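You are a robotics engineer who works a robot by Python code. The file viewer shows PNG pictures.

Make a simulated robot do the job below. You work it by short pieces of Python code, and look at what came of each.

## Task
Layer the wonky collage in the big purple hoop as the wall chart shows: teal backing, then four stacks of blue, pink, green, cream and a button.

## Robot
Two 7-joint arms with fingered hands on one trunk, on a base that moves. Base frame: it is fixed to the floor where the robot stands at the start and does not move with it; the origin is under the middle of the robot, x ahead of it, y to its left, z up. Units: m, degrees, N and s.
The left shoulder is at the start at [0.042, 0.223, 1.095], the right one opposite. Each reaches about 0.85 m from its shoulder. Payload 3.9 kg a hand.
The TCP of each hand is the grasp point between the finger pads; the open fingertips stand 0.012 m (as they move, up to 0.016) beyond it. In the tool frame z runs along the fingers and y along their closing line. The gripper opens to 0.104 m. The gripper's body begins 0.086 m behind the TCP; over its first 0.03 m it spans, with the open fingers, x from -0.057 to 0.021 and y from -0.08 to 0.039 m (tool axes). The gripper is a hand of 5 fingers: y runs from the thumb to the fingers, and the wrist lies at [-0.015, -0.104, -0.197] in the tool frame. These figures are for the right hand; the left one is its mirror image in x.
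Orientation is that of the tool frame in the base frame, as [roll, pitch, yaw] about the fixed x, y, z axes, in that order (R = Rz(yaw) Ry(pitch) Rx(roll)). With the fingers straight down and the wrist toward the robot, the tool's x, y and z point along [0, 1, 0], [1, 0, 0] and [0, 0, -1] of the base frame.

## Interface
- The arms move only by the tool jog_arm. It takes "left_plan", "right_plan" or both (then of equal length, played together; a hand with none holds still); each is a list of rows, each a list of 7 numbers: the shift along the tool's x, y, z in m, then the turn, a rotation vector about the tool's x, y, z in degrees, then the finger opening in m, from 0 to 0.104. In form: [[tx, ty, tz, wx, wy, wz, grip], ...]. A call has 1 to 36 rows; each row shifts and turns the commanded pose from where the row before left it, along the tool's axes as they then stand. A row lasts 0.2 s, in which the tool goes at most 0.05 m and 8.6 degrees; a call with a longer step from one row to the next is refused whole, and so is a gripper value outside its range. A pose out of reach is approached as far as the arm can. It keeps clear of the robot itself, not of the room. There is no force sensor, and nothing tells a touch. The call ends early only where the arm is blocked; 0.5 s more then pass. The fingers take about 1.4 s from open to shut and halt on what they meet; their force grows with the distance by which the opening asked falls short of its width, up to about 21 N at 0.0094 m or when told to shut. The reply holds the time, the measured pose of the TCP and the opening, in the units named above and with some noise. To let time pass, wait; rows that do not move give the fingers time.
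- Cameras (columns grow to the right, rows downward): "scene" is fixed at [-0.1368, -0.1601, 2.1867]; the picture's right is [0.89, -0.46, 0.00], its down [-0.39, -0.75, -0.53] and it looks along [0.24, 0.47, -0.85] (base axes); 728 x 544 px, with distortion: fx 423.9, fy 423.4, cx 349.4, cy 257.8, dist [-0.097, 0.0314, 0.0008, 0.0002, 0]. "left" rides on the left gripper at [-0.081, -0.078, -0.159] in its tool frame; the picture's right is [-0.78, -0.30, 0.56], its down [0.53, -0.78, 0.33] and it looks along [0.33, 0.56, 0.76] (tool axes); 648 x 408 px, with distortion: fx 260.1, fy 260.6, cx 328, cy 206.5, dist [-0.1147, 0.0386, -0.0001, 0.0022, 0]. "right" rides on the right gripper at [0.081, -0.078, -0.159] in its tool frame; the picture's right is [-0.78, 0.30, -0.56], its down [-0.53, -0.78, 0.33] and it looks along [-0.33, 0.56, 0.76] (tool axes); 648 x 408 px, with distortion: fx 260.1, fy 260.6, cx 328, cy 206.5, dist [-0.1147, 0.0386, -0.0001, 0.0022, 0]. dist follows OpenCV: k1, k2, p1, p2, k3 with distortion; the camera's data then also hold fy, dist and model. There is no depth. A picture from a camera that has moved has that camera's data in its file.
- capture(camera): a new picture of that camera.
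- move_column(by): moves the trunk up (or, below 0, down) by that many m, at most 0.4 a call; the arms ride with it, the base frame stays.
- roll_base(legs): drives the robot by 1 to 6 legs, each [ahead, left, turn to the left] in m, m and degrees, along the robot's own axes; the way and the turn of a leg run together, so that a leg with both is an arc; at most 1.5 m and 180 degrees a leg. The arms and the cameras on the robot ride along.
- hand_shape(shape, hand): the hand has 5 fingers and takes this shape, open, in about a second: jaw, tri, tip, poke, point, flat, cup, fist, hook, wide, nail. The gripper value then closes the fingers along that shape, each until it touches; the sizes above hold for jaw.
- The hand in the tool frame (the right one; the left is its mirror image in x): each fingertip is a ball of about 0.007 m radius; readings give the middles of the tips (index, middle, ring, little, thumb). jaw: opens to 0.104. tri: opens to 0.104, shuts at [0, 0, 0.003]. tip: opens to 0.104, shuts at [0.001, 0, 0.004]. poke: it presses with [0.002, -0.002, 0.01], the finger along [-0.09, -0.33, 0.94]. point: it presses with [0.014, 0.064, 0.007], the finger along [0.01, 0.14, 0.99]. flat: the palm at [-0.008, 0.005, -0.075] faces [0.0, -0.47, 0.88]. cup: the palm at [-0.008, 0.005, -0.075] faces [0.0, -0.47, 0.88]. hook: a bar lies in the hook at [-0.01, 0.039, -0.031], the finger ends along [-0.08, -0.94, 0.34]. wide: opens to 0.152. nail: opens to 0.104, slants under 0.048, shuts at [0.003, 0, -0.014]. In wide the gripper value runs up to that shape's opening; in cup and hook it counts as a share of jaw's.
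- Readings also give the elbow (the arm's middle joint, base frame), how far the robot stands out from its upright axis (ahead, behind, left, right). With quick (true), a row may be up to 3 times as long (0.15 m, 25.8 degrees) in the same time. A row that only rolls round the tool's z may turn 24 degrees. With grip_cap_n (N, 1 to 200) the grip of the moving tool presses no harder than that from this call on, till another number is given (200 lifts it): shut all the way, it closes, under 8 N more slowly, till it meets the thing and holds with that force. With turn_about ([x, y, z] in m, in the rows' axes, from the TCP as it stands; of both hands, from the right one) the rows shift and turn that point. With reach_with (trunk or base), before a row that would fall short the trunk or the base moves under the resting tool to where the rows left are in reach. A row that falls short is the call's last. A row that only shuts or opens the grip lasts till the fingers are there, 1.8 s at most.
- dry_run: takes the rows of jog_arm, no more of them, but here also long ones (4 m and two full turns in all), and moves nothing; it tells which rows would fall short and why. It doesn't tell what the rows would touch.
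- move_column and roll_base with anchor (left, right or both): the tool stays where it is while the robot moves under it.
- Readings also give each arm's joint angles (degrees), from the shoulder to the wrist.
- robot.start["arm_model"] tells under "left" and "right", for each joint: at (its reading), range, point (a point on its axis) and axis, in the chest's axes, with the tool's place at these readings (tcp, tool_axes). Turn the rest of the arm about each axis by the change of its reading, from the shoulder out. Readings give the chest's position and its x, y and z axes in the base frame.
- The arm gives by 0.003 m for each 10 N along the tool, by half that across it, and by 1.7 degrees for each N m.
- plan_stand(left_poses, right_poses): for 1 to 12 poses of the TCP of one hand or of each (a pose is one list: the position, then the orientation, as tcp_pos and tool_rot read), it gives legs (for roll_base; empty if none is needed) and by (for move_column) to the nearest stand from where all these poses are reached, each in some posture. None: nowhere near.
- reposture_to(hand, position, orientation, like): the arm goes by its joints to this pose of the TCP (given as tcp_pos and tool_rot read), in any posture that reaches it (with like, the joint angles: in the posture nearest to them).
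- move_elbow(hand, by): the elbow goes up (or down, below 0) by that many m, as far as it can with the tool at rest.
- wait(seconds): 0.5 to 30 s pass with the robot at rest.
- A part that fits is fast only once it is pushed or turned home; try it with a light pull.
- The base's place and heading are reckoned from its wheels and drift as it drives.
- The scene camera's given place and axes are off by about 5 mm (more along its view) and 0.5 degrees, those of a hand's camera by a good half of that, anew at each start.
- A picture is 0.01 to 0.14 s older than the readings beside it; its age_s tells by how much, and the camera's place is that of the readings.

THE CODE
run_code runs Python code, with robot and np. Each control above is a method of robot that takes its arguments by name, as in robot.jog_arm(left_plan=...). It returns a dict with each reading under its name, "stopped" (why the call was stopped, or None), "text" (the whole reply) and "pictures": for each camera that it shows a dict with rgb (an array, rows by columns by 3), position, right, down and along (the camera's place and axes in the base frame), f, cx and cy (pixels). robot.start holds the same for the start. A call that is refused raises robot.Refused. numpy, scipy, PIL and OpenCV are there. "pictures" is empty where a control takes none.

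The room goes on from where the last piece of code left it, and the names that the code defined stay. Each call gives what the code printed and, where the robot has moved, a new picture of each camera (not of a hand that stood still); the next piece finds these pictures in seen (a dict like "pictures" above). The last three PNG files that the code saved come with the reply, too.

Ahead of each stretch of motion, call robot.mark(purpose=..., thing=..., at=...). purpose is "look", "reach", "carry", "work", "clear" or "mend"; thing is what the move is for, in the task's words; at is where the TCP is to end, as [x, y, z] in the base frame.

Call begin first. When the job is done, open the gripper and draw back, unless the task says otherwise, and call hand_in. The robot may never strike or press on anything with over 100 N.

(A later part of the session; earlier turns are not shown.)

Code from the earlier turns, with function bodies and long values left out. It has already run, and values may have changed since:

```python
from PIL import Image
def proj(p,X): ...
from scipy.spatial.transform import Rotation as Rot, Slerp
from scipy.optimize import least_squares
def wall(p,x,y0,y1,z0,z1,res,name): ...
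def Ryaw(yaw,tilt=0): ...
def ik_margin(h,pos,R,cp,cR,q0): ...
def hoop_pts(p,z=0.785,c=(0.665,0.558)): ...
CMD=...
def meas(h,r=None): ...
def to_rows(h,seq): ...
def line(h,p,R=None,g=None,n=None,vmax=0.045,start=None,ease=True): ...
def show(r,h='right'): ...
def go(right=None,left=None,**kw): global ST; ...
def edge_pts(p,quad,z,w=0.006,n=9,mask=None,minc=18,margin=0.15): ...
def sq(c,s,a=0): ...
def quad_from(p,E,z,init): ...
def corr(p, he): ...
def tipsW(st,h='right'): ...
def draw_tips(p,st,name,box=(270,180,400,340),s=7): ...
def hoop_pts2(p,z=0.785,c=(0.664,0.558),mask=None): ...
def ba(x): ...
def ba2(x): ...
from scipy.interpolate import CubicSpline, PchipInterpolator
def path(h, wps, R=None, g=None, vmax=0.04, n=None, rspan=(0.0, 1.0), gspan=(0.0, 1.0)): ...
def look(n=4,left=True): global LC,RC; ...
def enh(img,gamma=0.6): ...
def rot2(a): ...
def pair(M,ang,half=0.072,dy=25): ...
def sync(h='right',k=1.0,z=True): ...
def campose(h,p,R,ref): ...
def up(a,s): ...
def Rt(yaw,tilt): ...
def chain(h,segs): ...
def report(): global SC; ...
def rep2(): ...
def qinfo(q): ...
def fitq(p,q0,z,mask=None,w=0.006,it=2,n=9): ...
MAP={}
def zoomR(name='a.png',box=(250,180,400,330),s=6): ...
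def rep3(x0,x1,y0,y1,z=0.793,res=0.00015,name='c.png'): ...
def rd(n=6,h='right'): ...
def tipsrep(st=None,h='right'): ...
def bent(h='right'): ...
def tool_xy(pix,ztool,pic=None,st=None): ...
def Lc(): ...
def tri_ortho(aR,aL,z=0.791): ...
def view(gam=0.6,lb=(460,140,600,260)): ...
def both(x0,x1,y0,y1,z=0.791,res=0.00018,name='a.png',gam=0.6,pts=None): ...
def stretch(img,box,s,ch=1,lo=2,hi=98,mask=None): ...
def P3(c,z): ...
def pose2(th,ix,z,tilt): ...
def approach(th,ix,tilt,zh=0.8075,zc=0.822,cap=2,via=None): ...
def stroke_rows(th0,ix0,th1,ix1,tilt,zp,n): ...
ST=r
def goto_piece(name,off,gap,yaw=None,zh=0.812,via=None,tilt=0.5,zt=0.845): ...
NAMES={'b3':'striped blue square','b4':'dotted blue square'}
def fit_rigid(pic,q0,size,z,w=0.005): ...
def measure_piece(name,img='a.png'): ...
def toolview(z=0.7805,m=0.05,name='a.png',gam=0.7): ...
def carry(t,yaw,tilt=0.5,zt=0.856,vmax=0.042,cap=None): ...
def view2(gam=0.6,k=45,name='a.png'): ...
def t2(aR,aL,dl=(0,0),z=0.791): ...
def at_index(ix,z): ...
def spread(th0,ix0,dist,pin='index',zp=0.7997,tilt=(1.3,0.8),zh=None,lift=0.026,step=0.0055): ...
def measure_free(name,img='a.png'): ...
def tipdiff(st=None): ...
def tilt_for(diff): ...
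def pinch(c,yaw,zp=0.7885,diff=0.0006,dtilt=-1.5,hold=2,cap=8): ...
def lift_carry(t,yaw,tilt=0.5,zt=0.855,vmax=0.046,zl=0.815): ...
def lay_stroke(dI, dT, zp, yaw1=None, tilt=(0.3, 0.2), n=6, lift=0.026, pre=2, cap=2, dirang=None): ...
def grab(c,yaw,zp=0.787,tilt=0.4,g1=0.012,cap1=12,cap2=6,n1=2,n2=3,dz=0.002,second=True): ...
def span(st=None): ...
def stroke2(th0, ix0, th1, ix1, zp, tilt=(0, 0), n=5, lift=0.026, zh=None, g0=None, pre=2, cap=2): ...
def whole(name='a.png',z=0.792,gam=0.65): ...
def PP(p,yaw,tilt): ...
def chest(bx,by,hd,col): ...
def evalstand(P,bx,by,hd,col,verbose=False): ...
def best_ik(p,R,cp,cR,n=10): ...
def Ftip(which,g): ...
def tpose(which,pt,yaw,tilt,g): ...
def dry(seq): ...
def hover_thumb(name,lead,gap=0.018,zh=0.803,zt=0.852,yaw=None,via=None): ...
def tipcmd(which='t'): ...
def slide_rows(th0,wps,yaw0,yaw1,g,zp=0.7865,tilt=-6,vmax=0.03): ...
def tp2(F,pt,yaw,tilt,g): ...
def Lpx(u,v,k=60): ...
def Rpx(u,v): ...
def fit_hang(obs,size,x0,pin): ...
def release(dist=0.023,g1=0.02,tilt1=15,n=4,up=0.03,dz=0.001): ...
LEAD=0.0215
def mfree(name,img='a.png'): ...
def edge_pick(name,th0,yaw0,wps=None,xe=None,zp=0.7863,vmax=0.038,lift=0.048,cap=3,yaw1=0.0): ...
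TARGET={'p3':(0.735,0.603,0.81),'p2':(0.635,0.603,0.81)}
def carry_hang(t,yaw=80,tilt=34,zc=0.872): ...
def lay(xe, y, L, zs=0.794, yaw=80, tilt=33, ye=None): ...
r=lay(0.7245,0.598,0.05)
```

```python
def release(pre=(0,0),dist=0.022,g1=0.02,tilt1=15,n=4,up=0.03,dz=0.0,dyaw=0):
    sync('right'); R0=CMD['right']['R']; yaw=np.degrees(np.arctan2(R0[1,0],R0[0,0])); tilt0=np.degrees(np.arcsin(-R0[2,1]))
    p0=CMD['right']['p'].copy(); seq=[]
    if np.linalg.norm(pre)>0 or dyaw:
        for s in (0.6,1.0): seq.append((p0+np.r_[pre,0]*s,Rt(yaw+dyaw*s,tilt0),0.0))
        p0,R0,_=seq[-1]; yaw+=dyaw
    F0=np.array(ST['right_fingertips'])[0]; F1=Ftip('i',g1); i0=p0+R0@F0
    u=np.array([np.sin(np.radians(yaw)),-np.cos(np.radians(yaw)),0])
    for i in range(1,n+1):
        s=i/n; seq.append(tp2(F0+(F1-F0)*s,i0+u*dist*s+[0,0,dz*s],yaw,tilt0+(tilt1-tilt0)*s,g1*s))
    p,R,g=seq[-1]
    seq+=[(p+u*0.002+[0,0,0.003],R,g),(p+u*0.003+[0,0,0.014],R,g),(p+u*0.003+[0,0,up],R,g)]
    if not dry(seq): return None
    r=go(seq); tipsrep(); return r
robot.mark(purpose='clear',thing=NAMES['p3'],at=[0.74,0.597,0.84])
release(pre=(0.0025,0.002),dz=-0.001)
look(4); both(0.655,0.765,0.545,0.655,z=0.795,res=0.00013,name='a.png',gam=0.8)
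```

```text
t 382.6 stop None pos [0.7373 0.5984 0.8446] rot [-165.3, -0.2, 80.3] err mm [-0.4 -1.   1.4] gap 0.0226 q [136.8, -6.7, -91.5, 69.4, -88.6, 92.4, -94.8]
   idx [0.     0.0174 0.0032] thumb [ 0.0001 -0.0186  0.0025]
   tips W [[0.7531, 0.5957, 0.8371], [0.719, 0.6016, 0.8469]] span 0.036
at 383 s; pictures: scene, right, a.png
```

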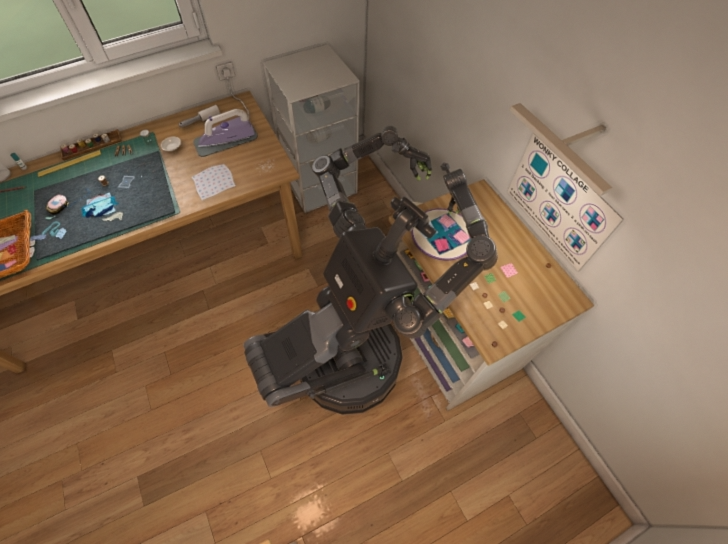

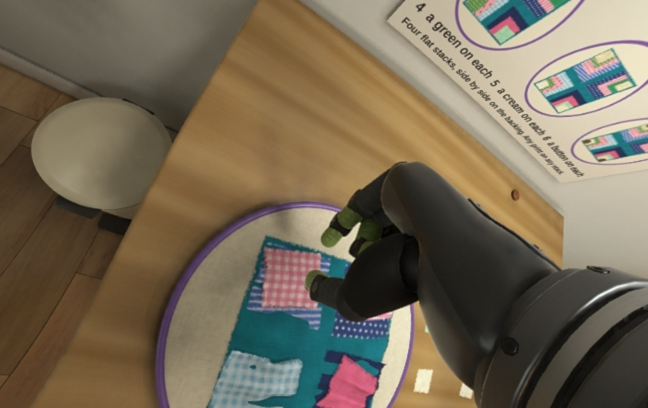

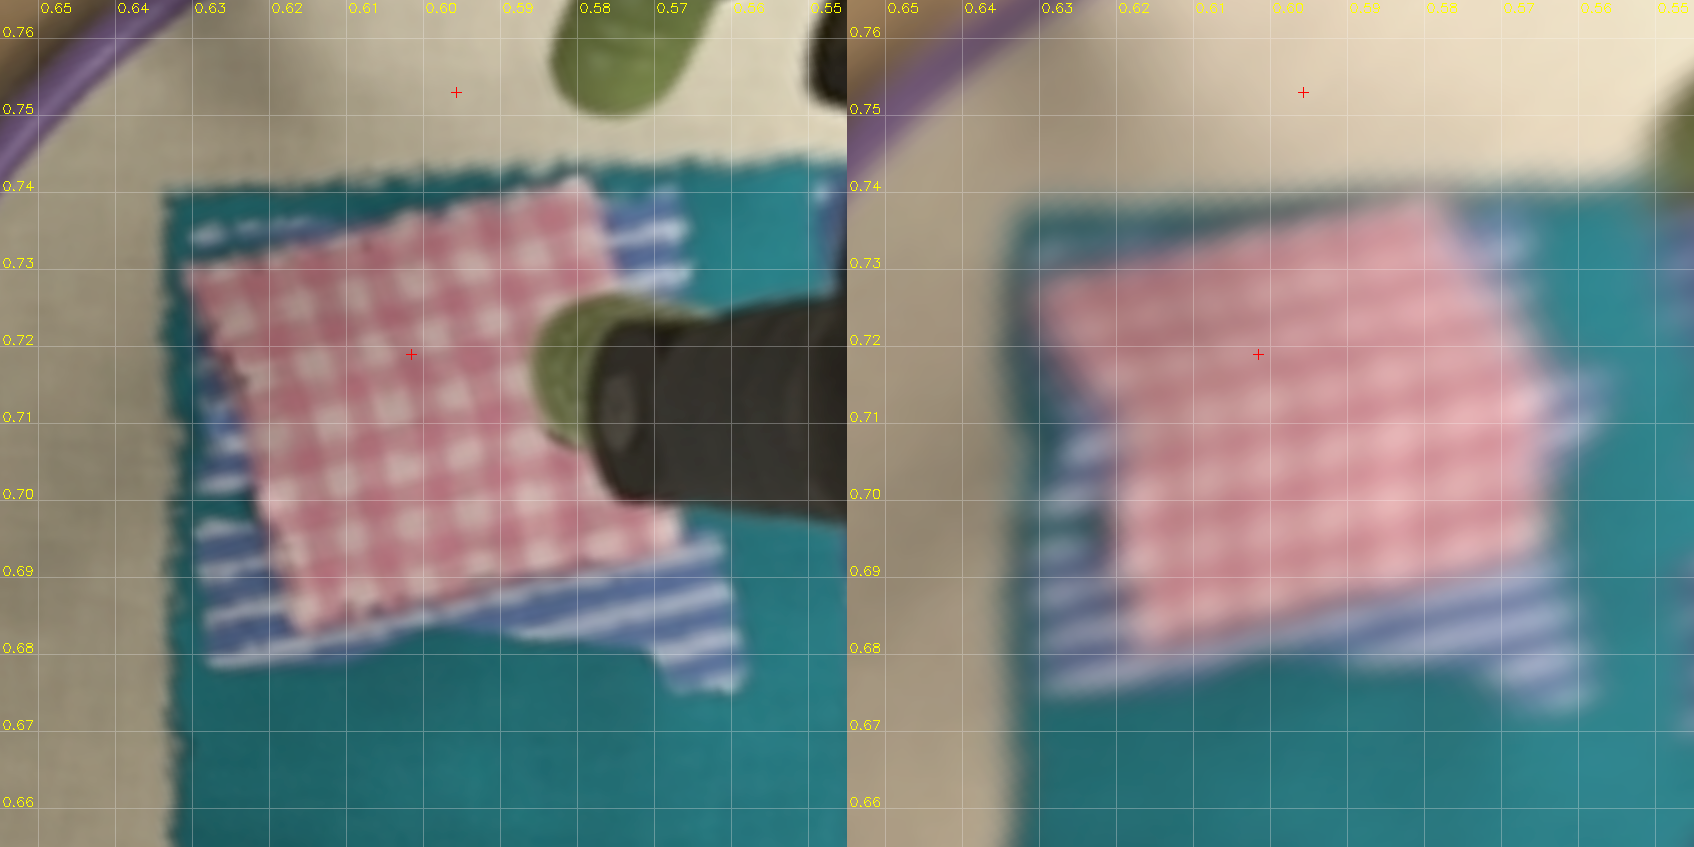

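```python
MAP['p2']=MAP['p2']+[-0.003,-0.0005]
r=hover_thumb('p2',LEAD)
if r: q=mfree('p2')
```

```text
t 386.1 stop None pos [0.7968 0.2733 0.806 ] rot [175.1, -0.1, -6.3] err mm [-2.   1.9 -1.6] gap 0.0149 q [142.8, 13.3, -123.6, 74.7, -78.6, 110.3, -37.1]
   idx [0.0002 0.0151 0.0035] thumb [ 0.0002 -0.0172  0.0021]
   tips W [[0.7953, 0.258, 0.8038], [0.7989, 0.2901, 0.8024]] span 0.0323
   c [0.802  0.2918] ang -7.0 sides [47.6 51.7 54.  53. ] [11 11  0  5]
at 386 s; pictures: scene, right, a.png
```

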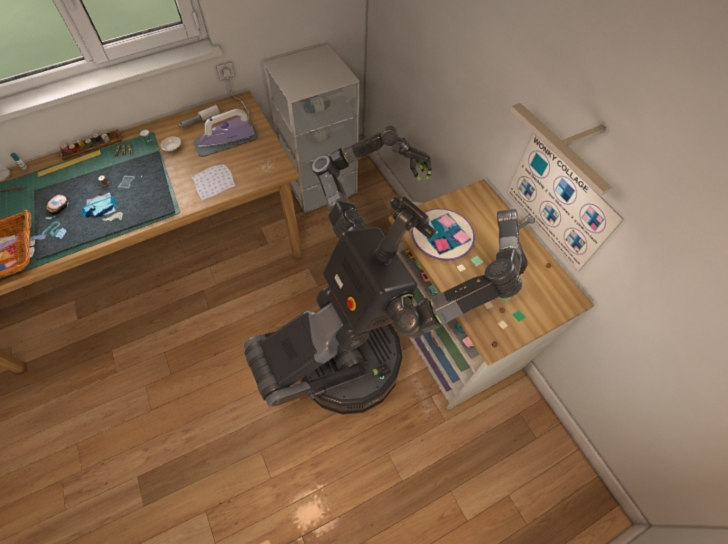

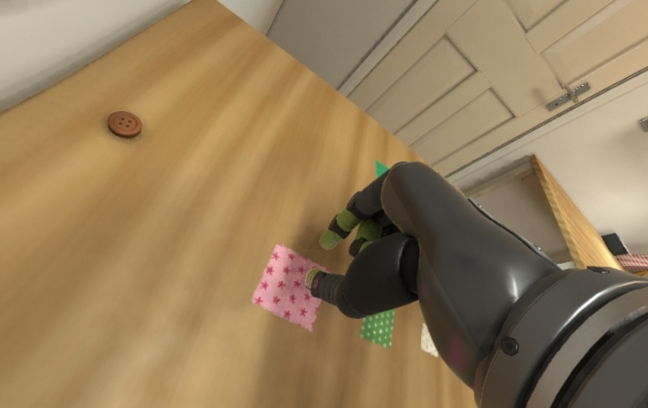

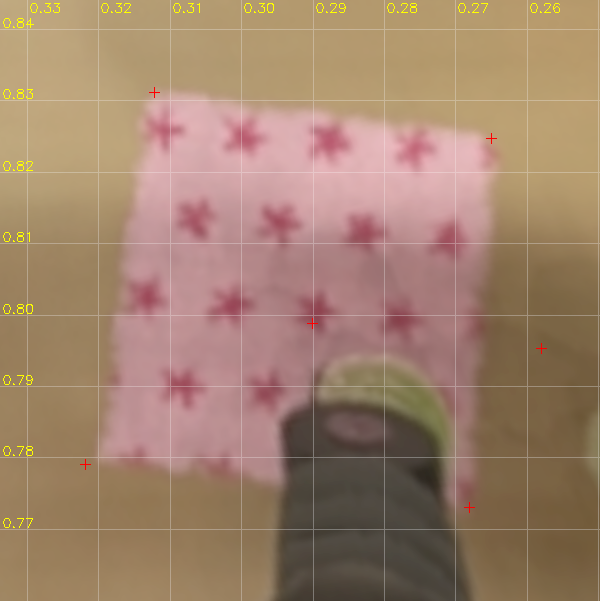

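```python
def edge_pick(name,th0,yaw0,wps=None,xe=None,zp=0.7863,vmax=0.038,cap=4,yaw1=0.0):
    sync('right'); g=CMD['right']['g']; Ft=np.array(ST['right_fingertips'])[4]; Fc=np.array([0,-0.0072,0.003])
    xe=th0[0] if xe is None else xe; tl=-6
    seq=[tp2(Ft,P3(th0,z),yaw0,tl,g) for z in (0.795,0.7885,zp)]
    P=np.array([th0]+list(wps or [])+[(xe,0.0275)],float); d=np.r_[0,np.cumsum(np.linalg.norm(np.diff(P,axis=0),axis=1))]
    sp=PchipInterpolator(d,P,axis=0); n=int(max(4,np.ceil(1.5*d[-1]/vmax)))
    for i in range(1,n+1):
        t=i/n; s=3*t*t-2*t**3; seq.append(tp2(Ft,P3(sp(s*d[-1]),zp),yaw0+(yaw1-yaw0)*s,tl,g))
    a=np.array([xe,0.0275,zp]); b=np.array([xe,0.0198,zp+0.0002]); c=np.array([xe,0.0162,0.7875])
    for i in range(1,7):
        s=i/6; seq.append(tp2(Ft,a+(b-a)*s,yaw1,tl+(44.5-tl)*s,g))
    for i in range(1,6):
        s=i/5; seq.append(tp2(Ft+(Fc-Ft)*s,b+(c-b)*min(1,s*1.3),yaw1,45,g*(1-s)))
    seq+=[tp2(Fc,c+[0,-0.0005,0.001],yaw1,45,0.0),tp2(Fc,c+[0,-0.001,0.003],yaw1,45,0.0)]
    if not (len(seq)<=36 and dry(seq)): print('rows',len(seq)); return None
    robot.mark(purpose='reach',thing=NAMES[name],at=[float(v) for v in seq[-1][0]])
    r=go(seq,grip_cap_n=cap); tipsrep(); return r
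def lift_hang(name,t,yaw=70,tilt=34,L=0.05):
    robot.mark(purpose='carry',thing=NAMES[name],at=[float(v) for v in TARGET[name]])
    sync('right'); p0=CMD['right']['p'].copy(); R0=CMD['right']['R']; t=np.array(t,float); zc=t[2]+0.012
    s1=[(p0+np.array(v),R0,0.0) for v in ([0,0.001,0.006],[0,0.006,0.019])]
    keep=dict(CMD['right']); CMD['right']=dict(p=s1[-1][0],R=R0,g=0.0); m=(p0+t)/2
    s2=path('right',[np.r_[p0[:2]+[-0.002,0.03],0.795+L],np.r_[p0[:2]+(t-p0)[:2]*0.2,zc-0.004],np.r_[m[:2],zc],np.r_[t[:2]+[0.004,-0.05],t[2]+0.006],t],R=Rt(yaw,tilt),g=0.0,vmax=0.046,rspan=(0.15,0.88))
    CMD['right']=keep; seq=s1+s2
    if not dry(seq): return None
    r=go(seq); tipsrep(); return r
r=edge_pick('p2',(0.8015,0.2873),-6.3,xe=0.795)
if r and not r['stopped']:
    pe=robot.capture(camera='right')['pictures']['right']; Image.fromarray(up(enh(pe['rgb'],0.6)[190:340,235:385],4)).save('b.png')
    r=lift_hang('p2',(0.578,0.601,0.863))
    look(1); view2(name='a.png',k=70)
```

```text
t 392.8 stop None pos [0.7949 0.0078 0.7882] rot [-135.2, 0.1, 0.1] err mm [-0.1 -0.2  0.7] gap 0.0 q [136.0, 57.2, -112.1, 56.2, -70.7, 95.3, -92.2]
   idx [0.002  0.006  0.0047] thumb [-0.0009 -0.0073  0.004 ]
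   tips W [[0.7969, 0.0069, 0.7806], [0.794, 0.0158, 0.7905]] span 0.0136
t 398.9 stop None pos [0.5804 0.6007 0.8622] rot [-145.8, -0.2, 69.8] err mm [ 2.4 -0.3 -0.8] gap 0.0 q [146.1, -1.8, -92.6, 88.0, -59.2, 88.6, -71.4]
   idx [0.002  0.006  0.0047] thumb [-0.0009 -0.0073  0.004 ]
   tips W [[0.5833, 0.6018, 0.8549], [0.5723, 0.6027, 0.863]] span 0.0136
at 399 s; pictures: scene, right, b.png, a.png
```

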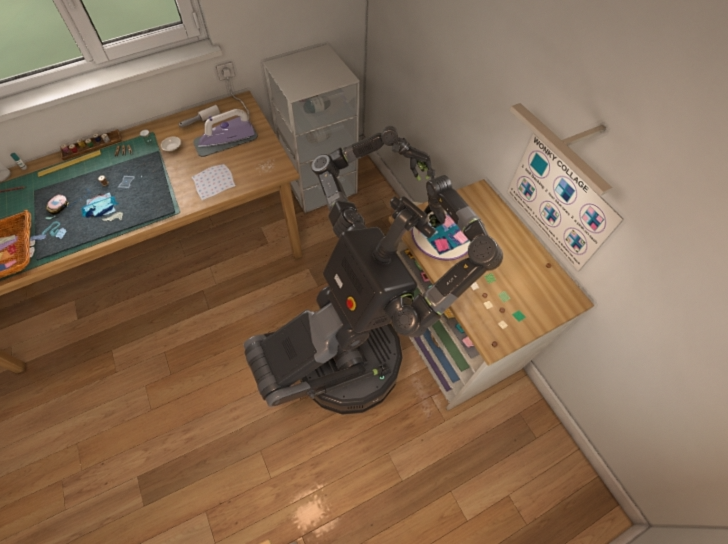

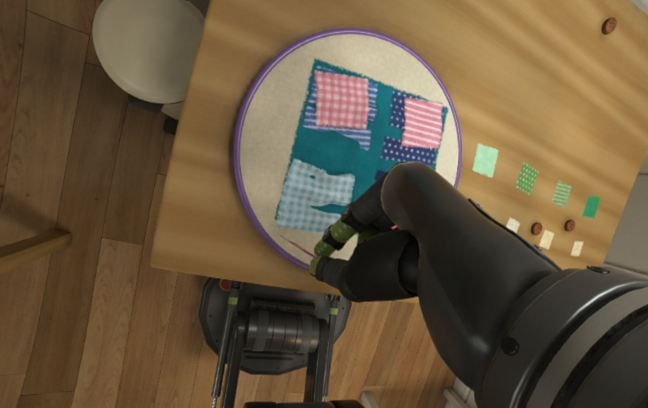

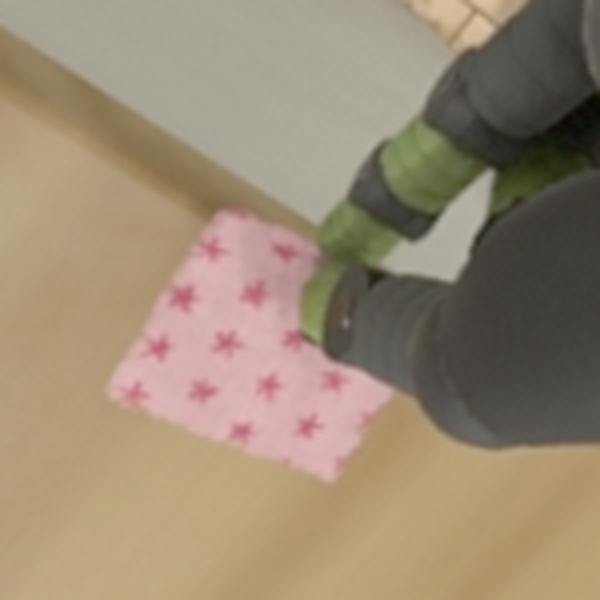

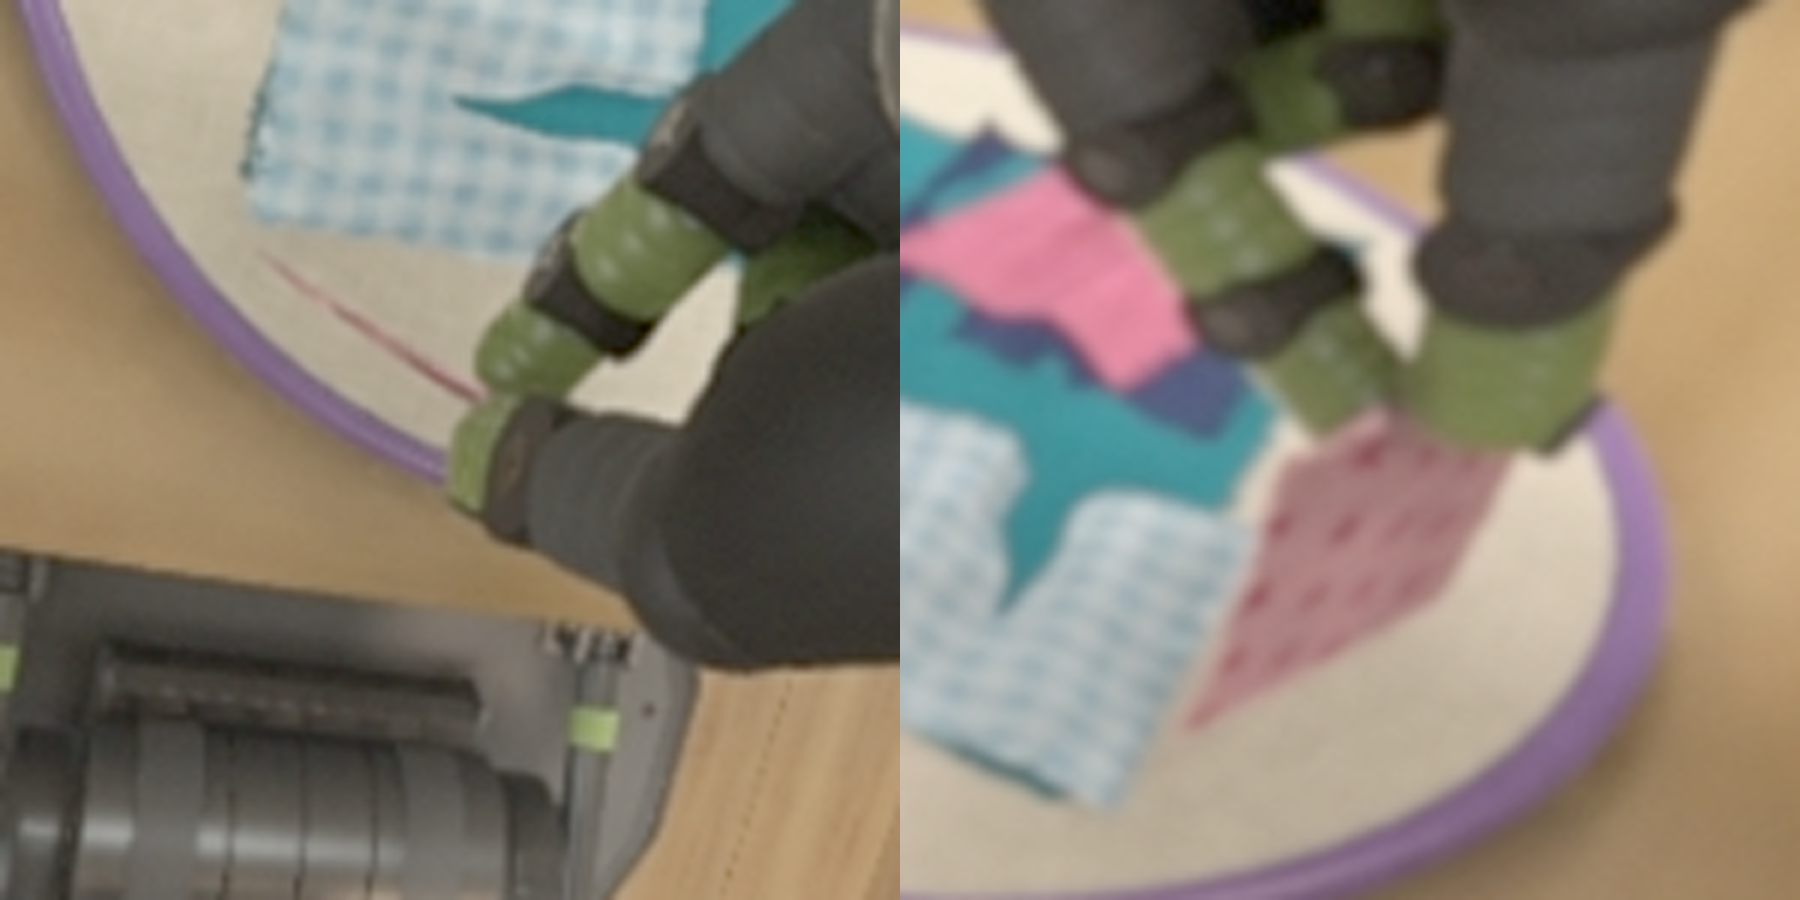

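```python
def fit_hang2(Lpts,Rline,size,k=70):
    pin=tipsW(ST)[[0,4]].mean(0)
    def corners(x):
        Rr=Rot.from_euler('ZYX',x[3:6],degrees=True).as_matrix()
        loc=np.array([[0,1,0],[0,1,-2],[0,-1,-2],[0,-1,0]])*size/2
        return x[:3]+loc@Rr.T
    def f(x):
        C=corners(x); e=[proj(Lc(),C[i])[0]-Lpx(*uv,k=k) for i,uv in Lpts]
        e+=[proj(RC,C[i])[0]-Rpx(*uv) for i,uv in Rline]
        return np.r_[np.concatenate(e),(x[:3]-pin)*400]
    s=least_squares(f,np.r_[pin,0,0,0]); print('pin',np.round(pin,4),'top',np.round(s.x[:3],4),'yaw,pitch,roll',np.round(s.x[3:],1)); print(np.round(corners(s.x),4),np.round(s.fun,1))
fit_hang2([(0,(1285,460)),(1,(1185,735)),(2,(1445,595))],[(0,(260,255))],0.052)
```

```text
pin [0.5778 0.6023 0.859 ] top [0.5778 0.611  0.8701] yaw,pitch,roll [-19.3  11.2  -2.9]
[[0.5861 0.6356 0.8688]
 [0.5757 0.6364 0.8179]
 [0.5591 0.5872 0.8205]
 [0.5695 0.5864 0.8714]] [-7.1  0.6 -1.7  3.7  0.4 -1.7  3.4  8.6 -0.   3.5  4.5]
at 399 s; pictures: none, as the robot has not moved
```

```python
def lay(xe,y,L,zs=0.794,yaw=80,tilt=33,ye=None):
    sync('right'); R0=CMD['right']['R']; y0=np.degrees(np.arctan2(R0[1,0],R0[0,0])); p0=CMD['right']['p'].copy(); ze=zs+0.0150; ye=y if ye is None else ye
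    fr=[(0.10,0.12),(0.26,0.28),(0.46,0.48),(0.67,0.69),(0.84,0.86),(0.95,0.97),(1,1)] if L>0.04 else [(0.15,0.17),(0.40,0.42),(0.68,0.70),(0.90,0.92),(1,1)]
    seq=[(np.array([p0[0]+(xe-p0[0])*b,p0[1]+(y-p0[1])*min(1,a*5)+(ye-y)*b,p0[2]+(ze-p0[2])*a]),Rt(y0+np.clip(yaw-y0,-7.5*(i+1),7.5*(i+1)),tilt),0.0) for i,(a,b) in enumerate(fr)]
    if not dry(seq): return None
    r=go(seq); tipsrep(); return r
r=lay(0.6245,0.600,0.05,zs=0.796,yaw=78)
look(2); both(0.555,0.665,0.545,0.655,z=0.795,res=0.00013,name='a.png',gam=0.8)
```

```text
t 400.7 stop None pos [0.6241 0.6001 0.8134] rot [-147.0, 0.2, 77.7] err mm [-0.4  0.1  2.4] gap 0.0 q [137.6, -2.9, -94.0, 83.5, -68.7, 88.4, -82.5]
   idx [0.002  0.006  0.0047] thumb [-0.0009 -0.0073  0.004 ]
   tips W [[0.6269, 0.6015, 0.8062], [0.6158, 0.601, 0.814]] span 0.0136
at 401 s; pictures: scene, right, a.png
```

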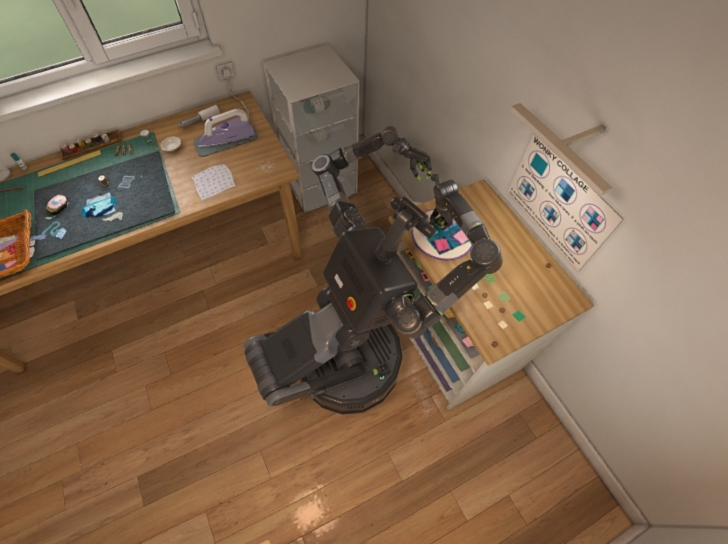

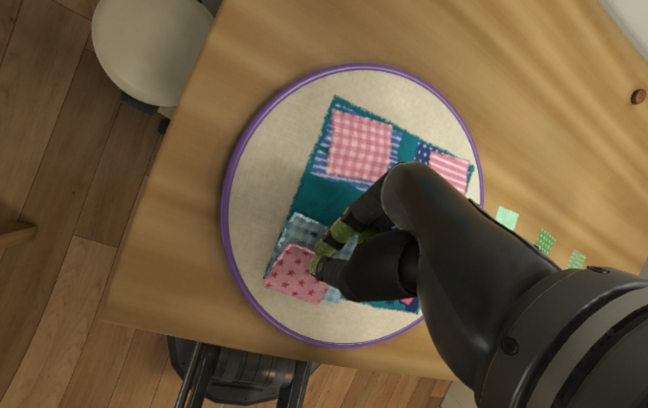

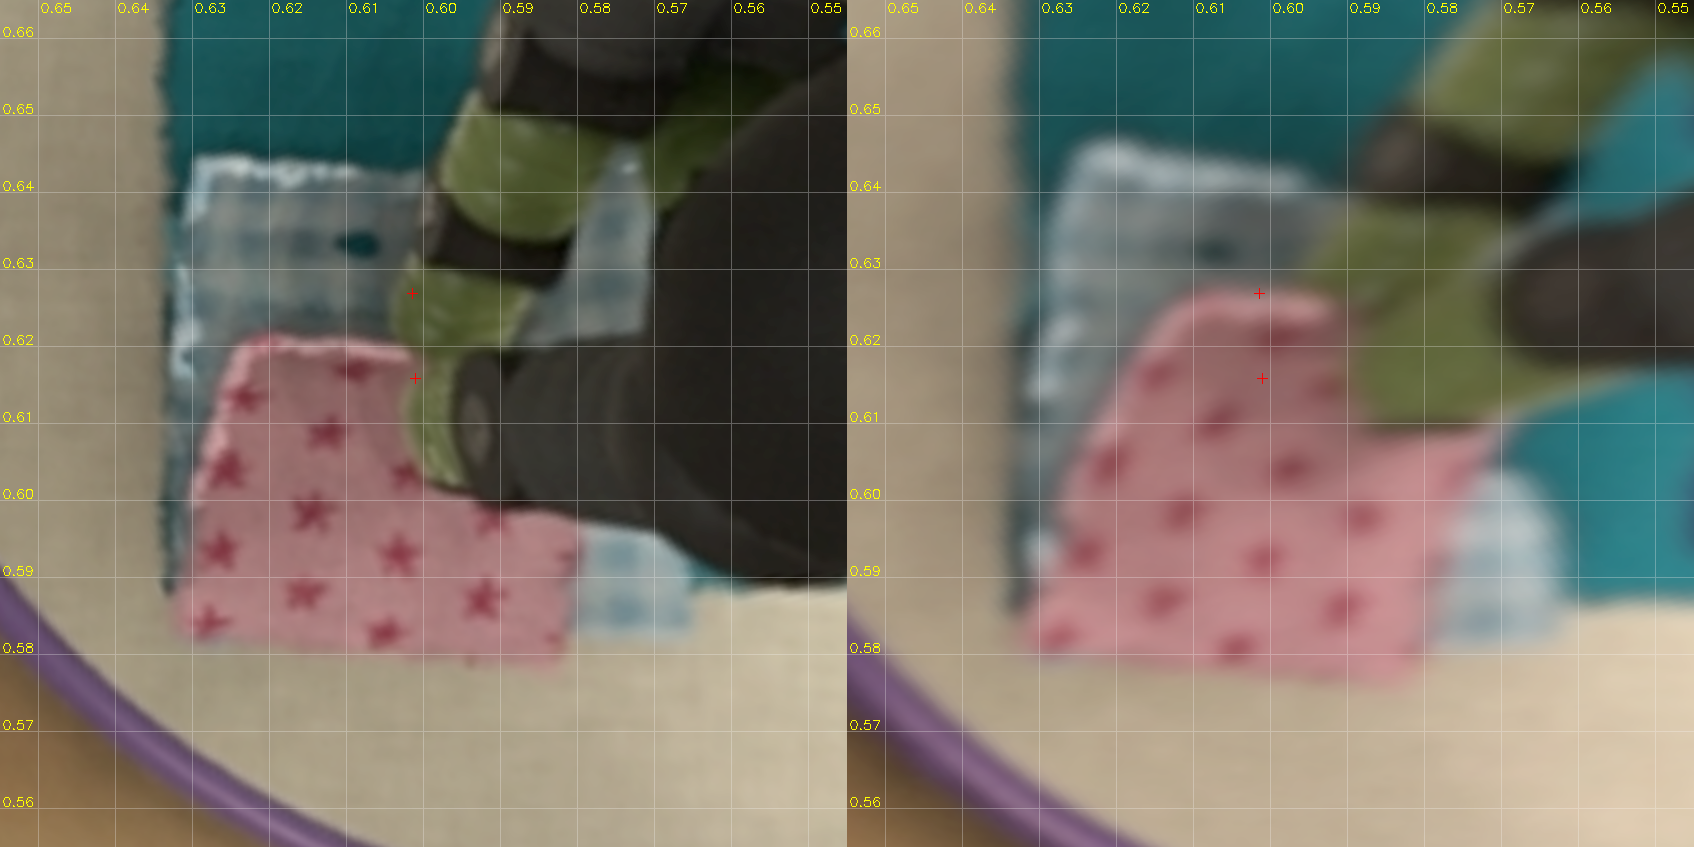

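```python
robot.mark(purpose='clear',thing=NAMES['p2'],at=[0.64,0.597,0.845])
release(pre=(0.002,-0.002),dz=-0.0015)
look(5); whole(z=0.794)
```

```text
t 403.0 stop None pos [0.6377 0.5974 0.8416] rot [-164.9, 0.2, 78.1] err mm [-0.7  0.4 -1.5] gap 0.0173 q [142.0, -4.4, -91.0, 89.2, -81.8, 93.0, -75.5]
   idx [0.0004 0.0153 0.0035] thumb [ 0.0003 -0.0179  0.0026]
   tips W [[0.6513, 0.5949, 0.8342], [0.6202, 0.6014, 0.8438]] span 0.0332
at 403 s; pictures: scene, right, a.png
```

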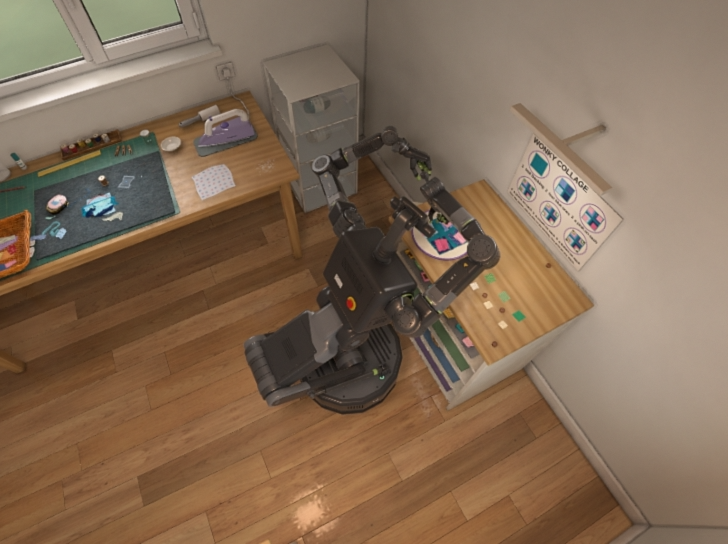

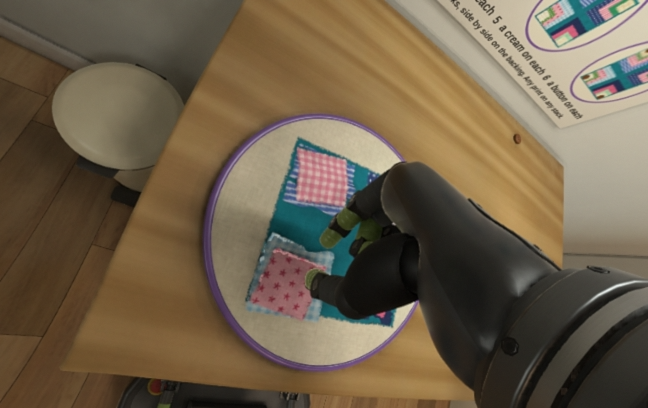

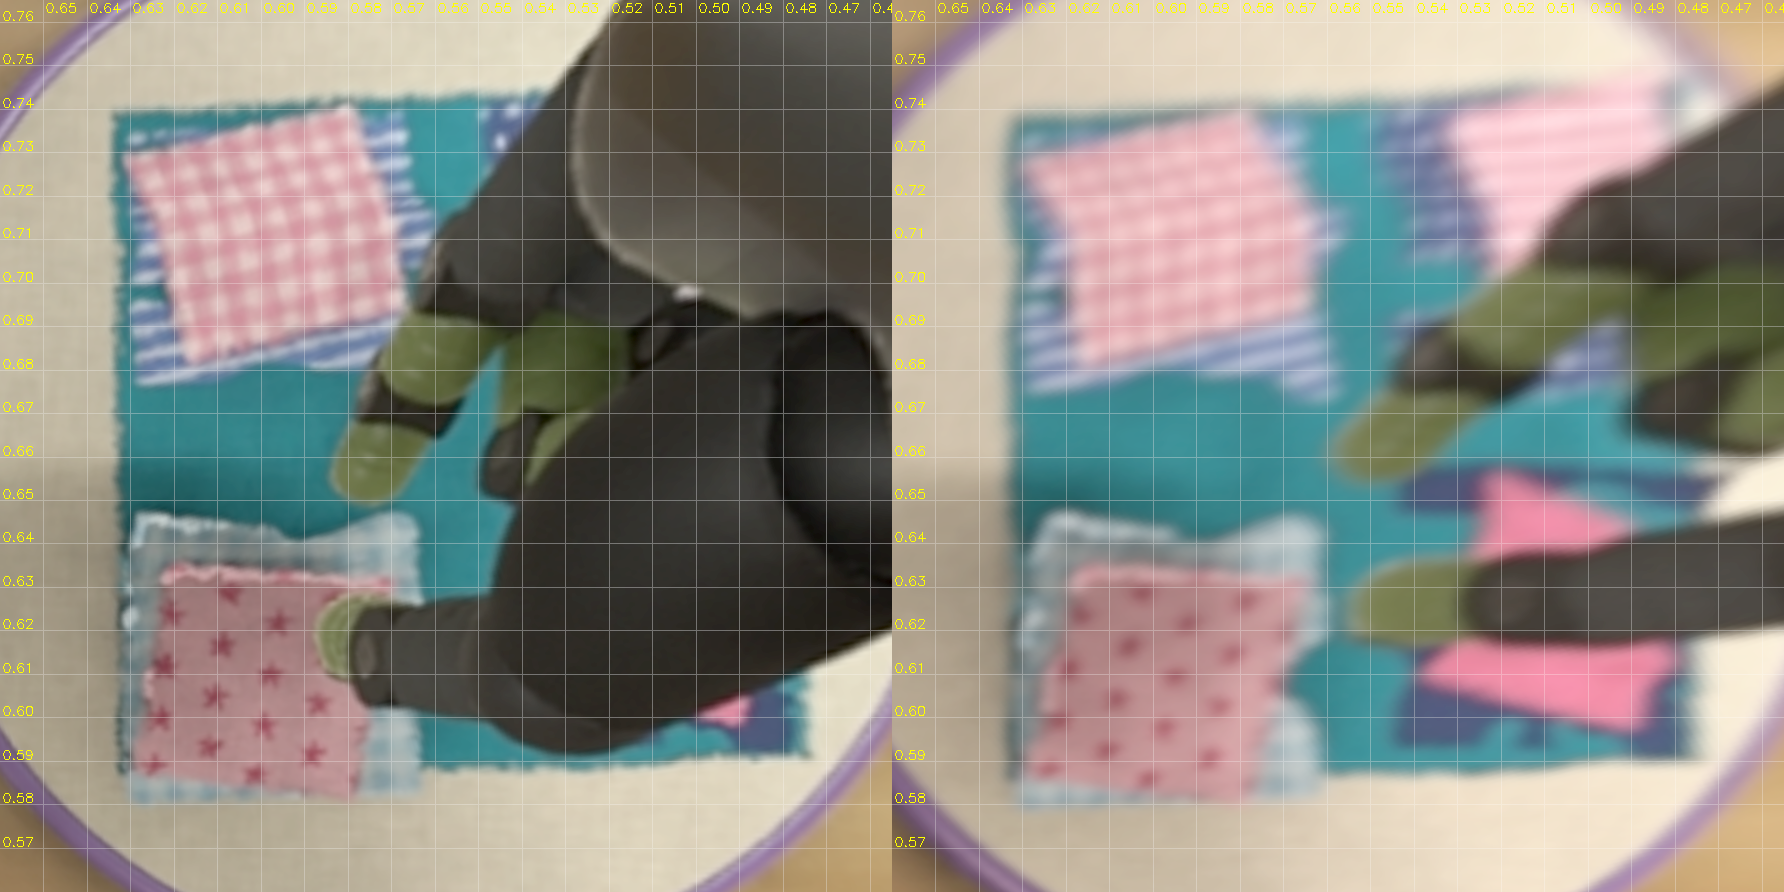

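```python
robot.mark(purpose='work',thing=NAMES['p1'],at=[0.623,0.490,0.801])
sync('right')
approach((0.6125,0.4945),(0.6335,0.4875),-0.3,zh=0.816,zc=0.828,cap=8)
look(6); both(0.58,0.675,0.455,0.55,z=0.793,res=0.00011,name='a.png',gam=0.8); view2(name='b.png')
```

```text
t 404.6 stop None pos [0.6246 0.49   0.8172] rot [179.6, 0.1, 71.6] err mm [ 1.6 -1.   1.2] gap 0.0074 q [147.5, 7.7, -97.2, 117.5, -90.5, 94.4, -55.1]
   idx [0.0007 0.0106 0.0042] thumb [-0.0003 -0.0125  0.0033]
   tips W [[0.6349, 0.4873, 0.8131], [0.6127, 0.4936, 0.8138]] span 0.0231
at 405 s; pictures: scene, right, a.png, b.png
```

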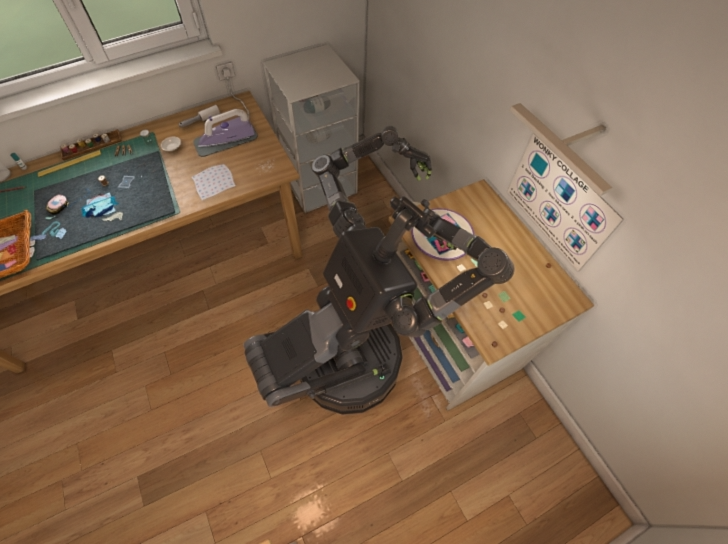

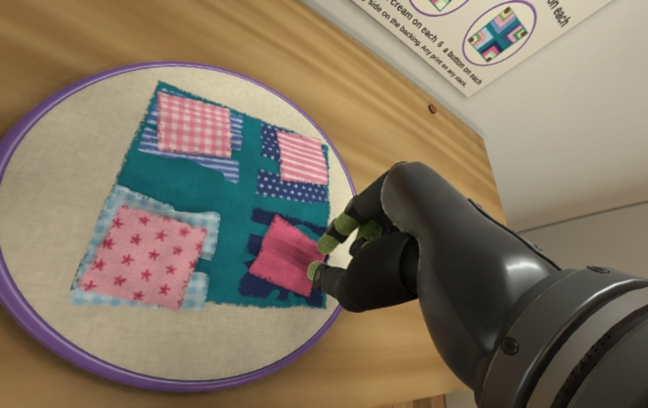

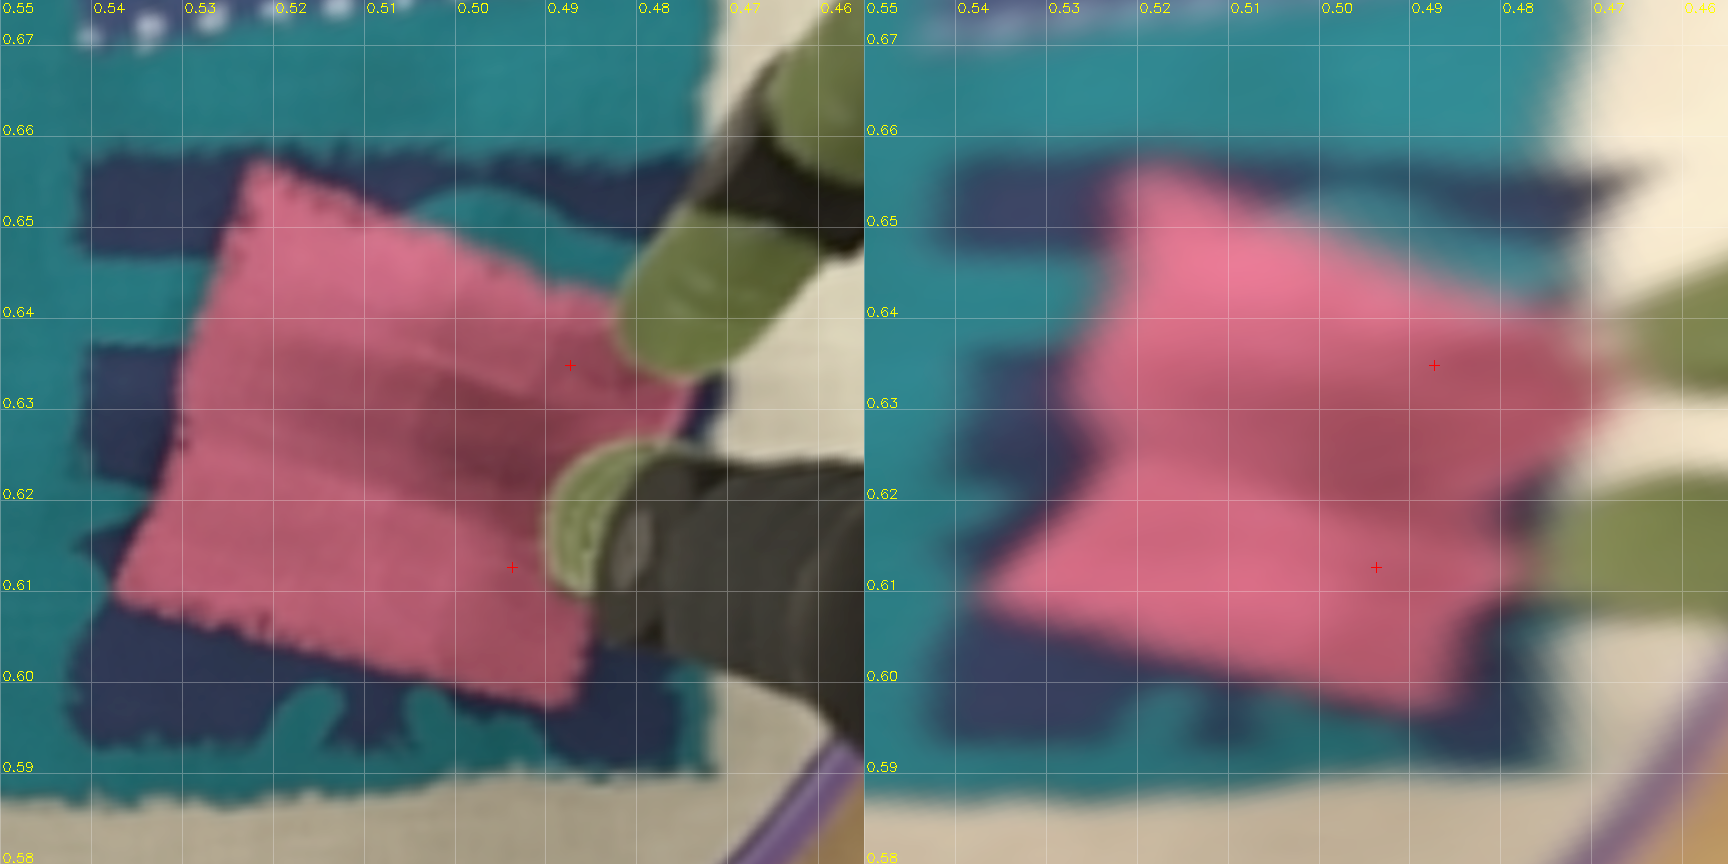

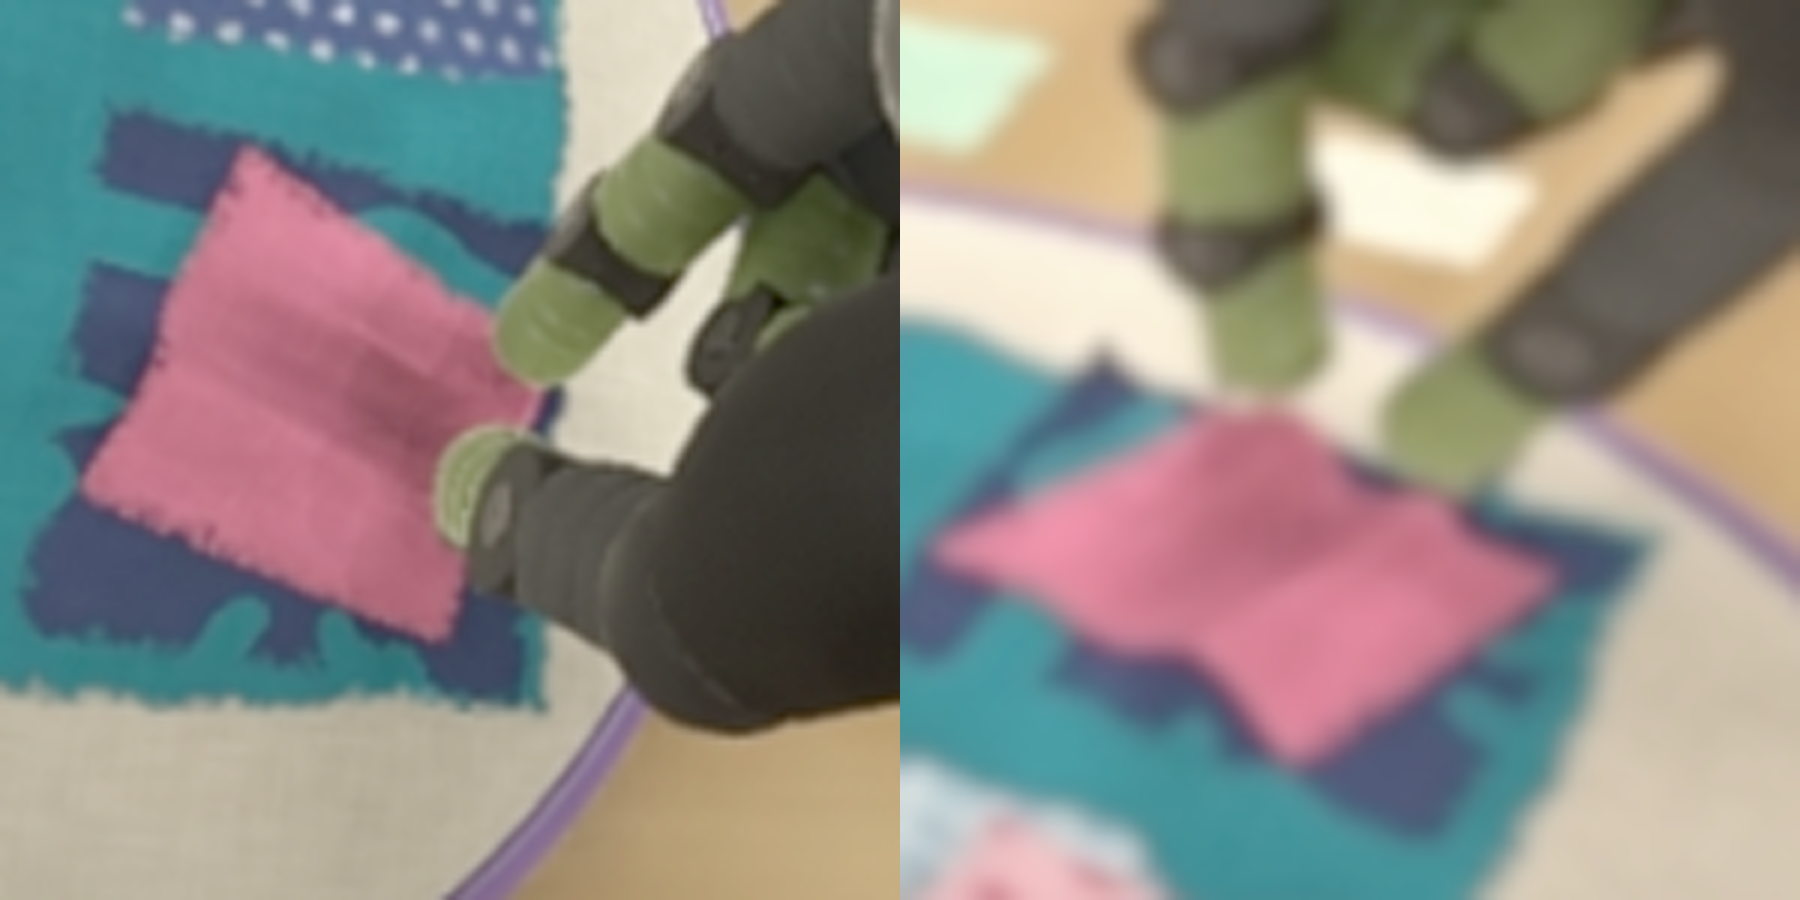

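```python
sync('right'); g0=CMD['right']['g']; R=Rt(72,-0.6); zp=0.8005
a=np.array([0.6248,0.4900,0]); b=np.array([0.6345,0.5215,0])
seq=[(P3(a,z),R,g0) for z in (0.809,0.803,zp,zp)]+[(P3(a,zp),R,g0+0.0035),(P3(a,zp),R,g0+0.0035),(P3(a,zp),R,g0+0.0035)]
seq+=[(P3(a,0.806),R,g0+0.0035),(P3(a+(b-a)*0.15,0.815),R,g0+0.0035),(P3(a+(b-a)*0.6,0.818),R,g0),(P3(b,0.815),R,g0)]
seq+=[(P3(b,z),R,g0) for z in (0.809,0.803,zp,zp)]+[(P3(b,zp),R,g0+0.0035),(P3(b,zp),R,g0+0.0035),(P3(b,zp),R,g0+0.0035)]
seq+=[(P3(b,0.806),R,g0+0.0035),(P3(b+[0,-0.004,0],0.817),R,g0+0.0035),(P3(b+[0,-0.02,0],0.83),R,g0+0.0035),(P3(b+[0.002,-0.04,0],0.838),R,g0+0.0035)]
r=go(seq,grip_cap_n=2); tipsrep()
look(6); both(0.58,0.675,0.455,0.55,z=0.793,res=0.00011,name='a.png',gam=0.8)
```

```text
t 409.7 stop None pos [0.6369 0.481  0.8377] rot [179.6, -0.3, 72.0] err mm [ 0.4 -0.5 -0.3] gap 0.0104 q [148.8, 10.7, -96.1, 116.3, -89.9, 94.6, -59.6]
   idx [0.0001 0.0143 0.0044] thumb [ 0.0004 -0.0151  0.0031]
   tips W [[0.6506, 0.4767, 0.8334], [0.6227, 0.4861, 0.8345]] span 0.0294
at 410 s; pictures: scene, right, a.png
```

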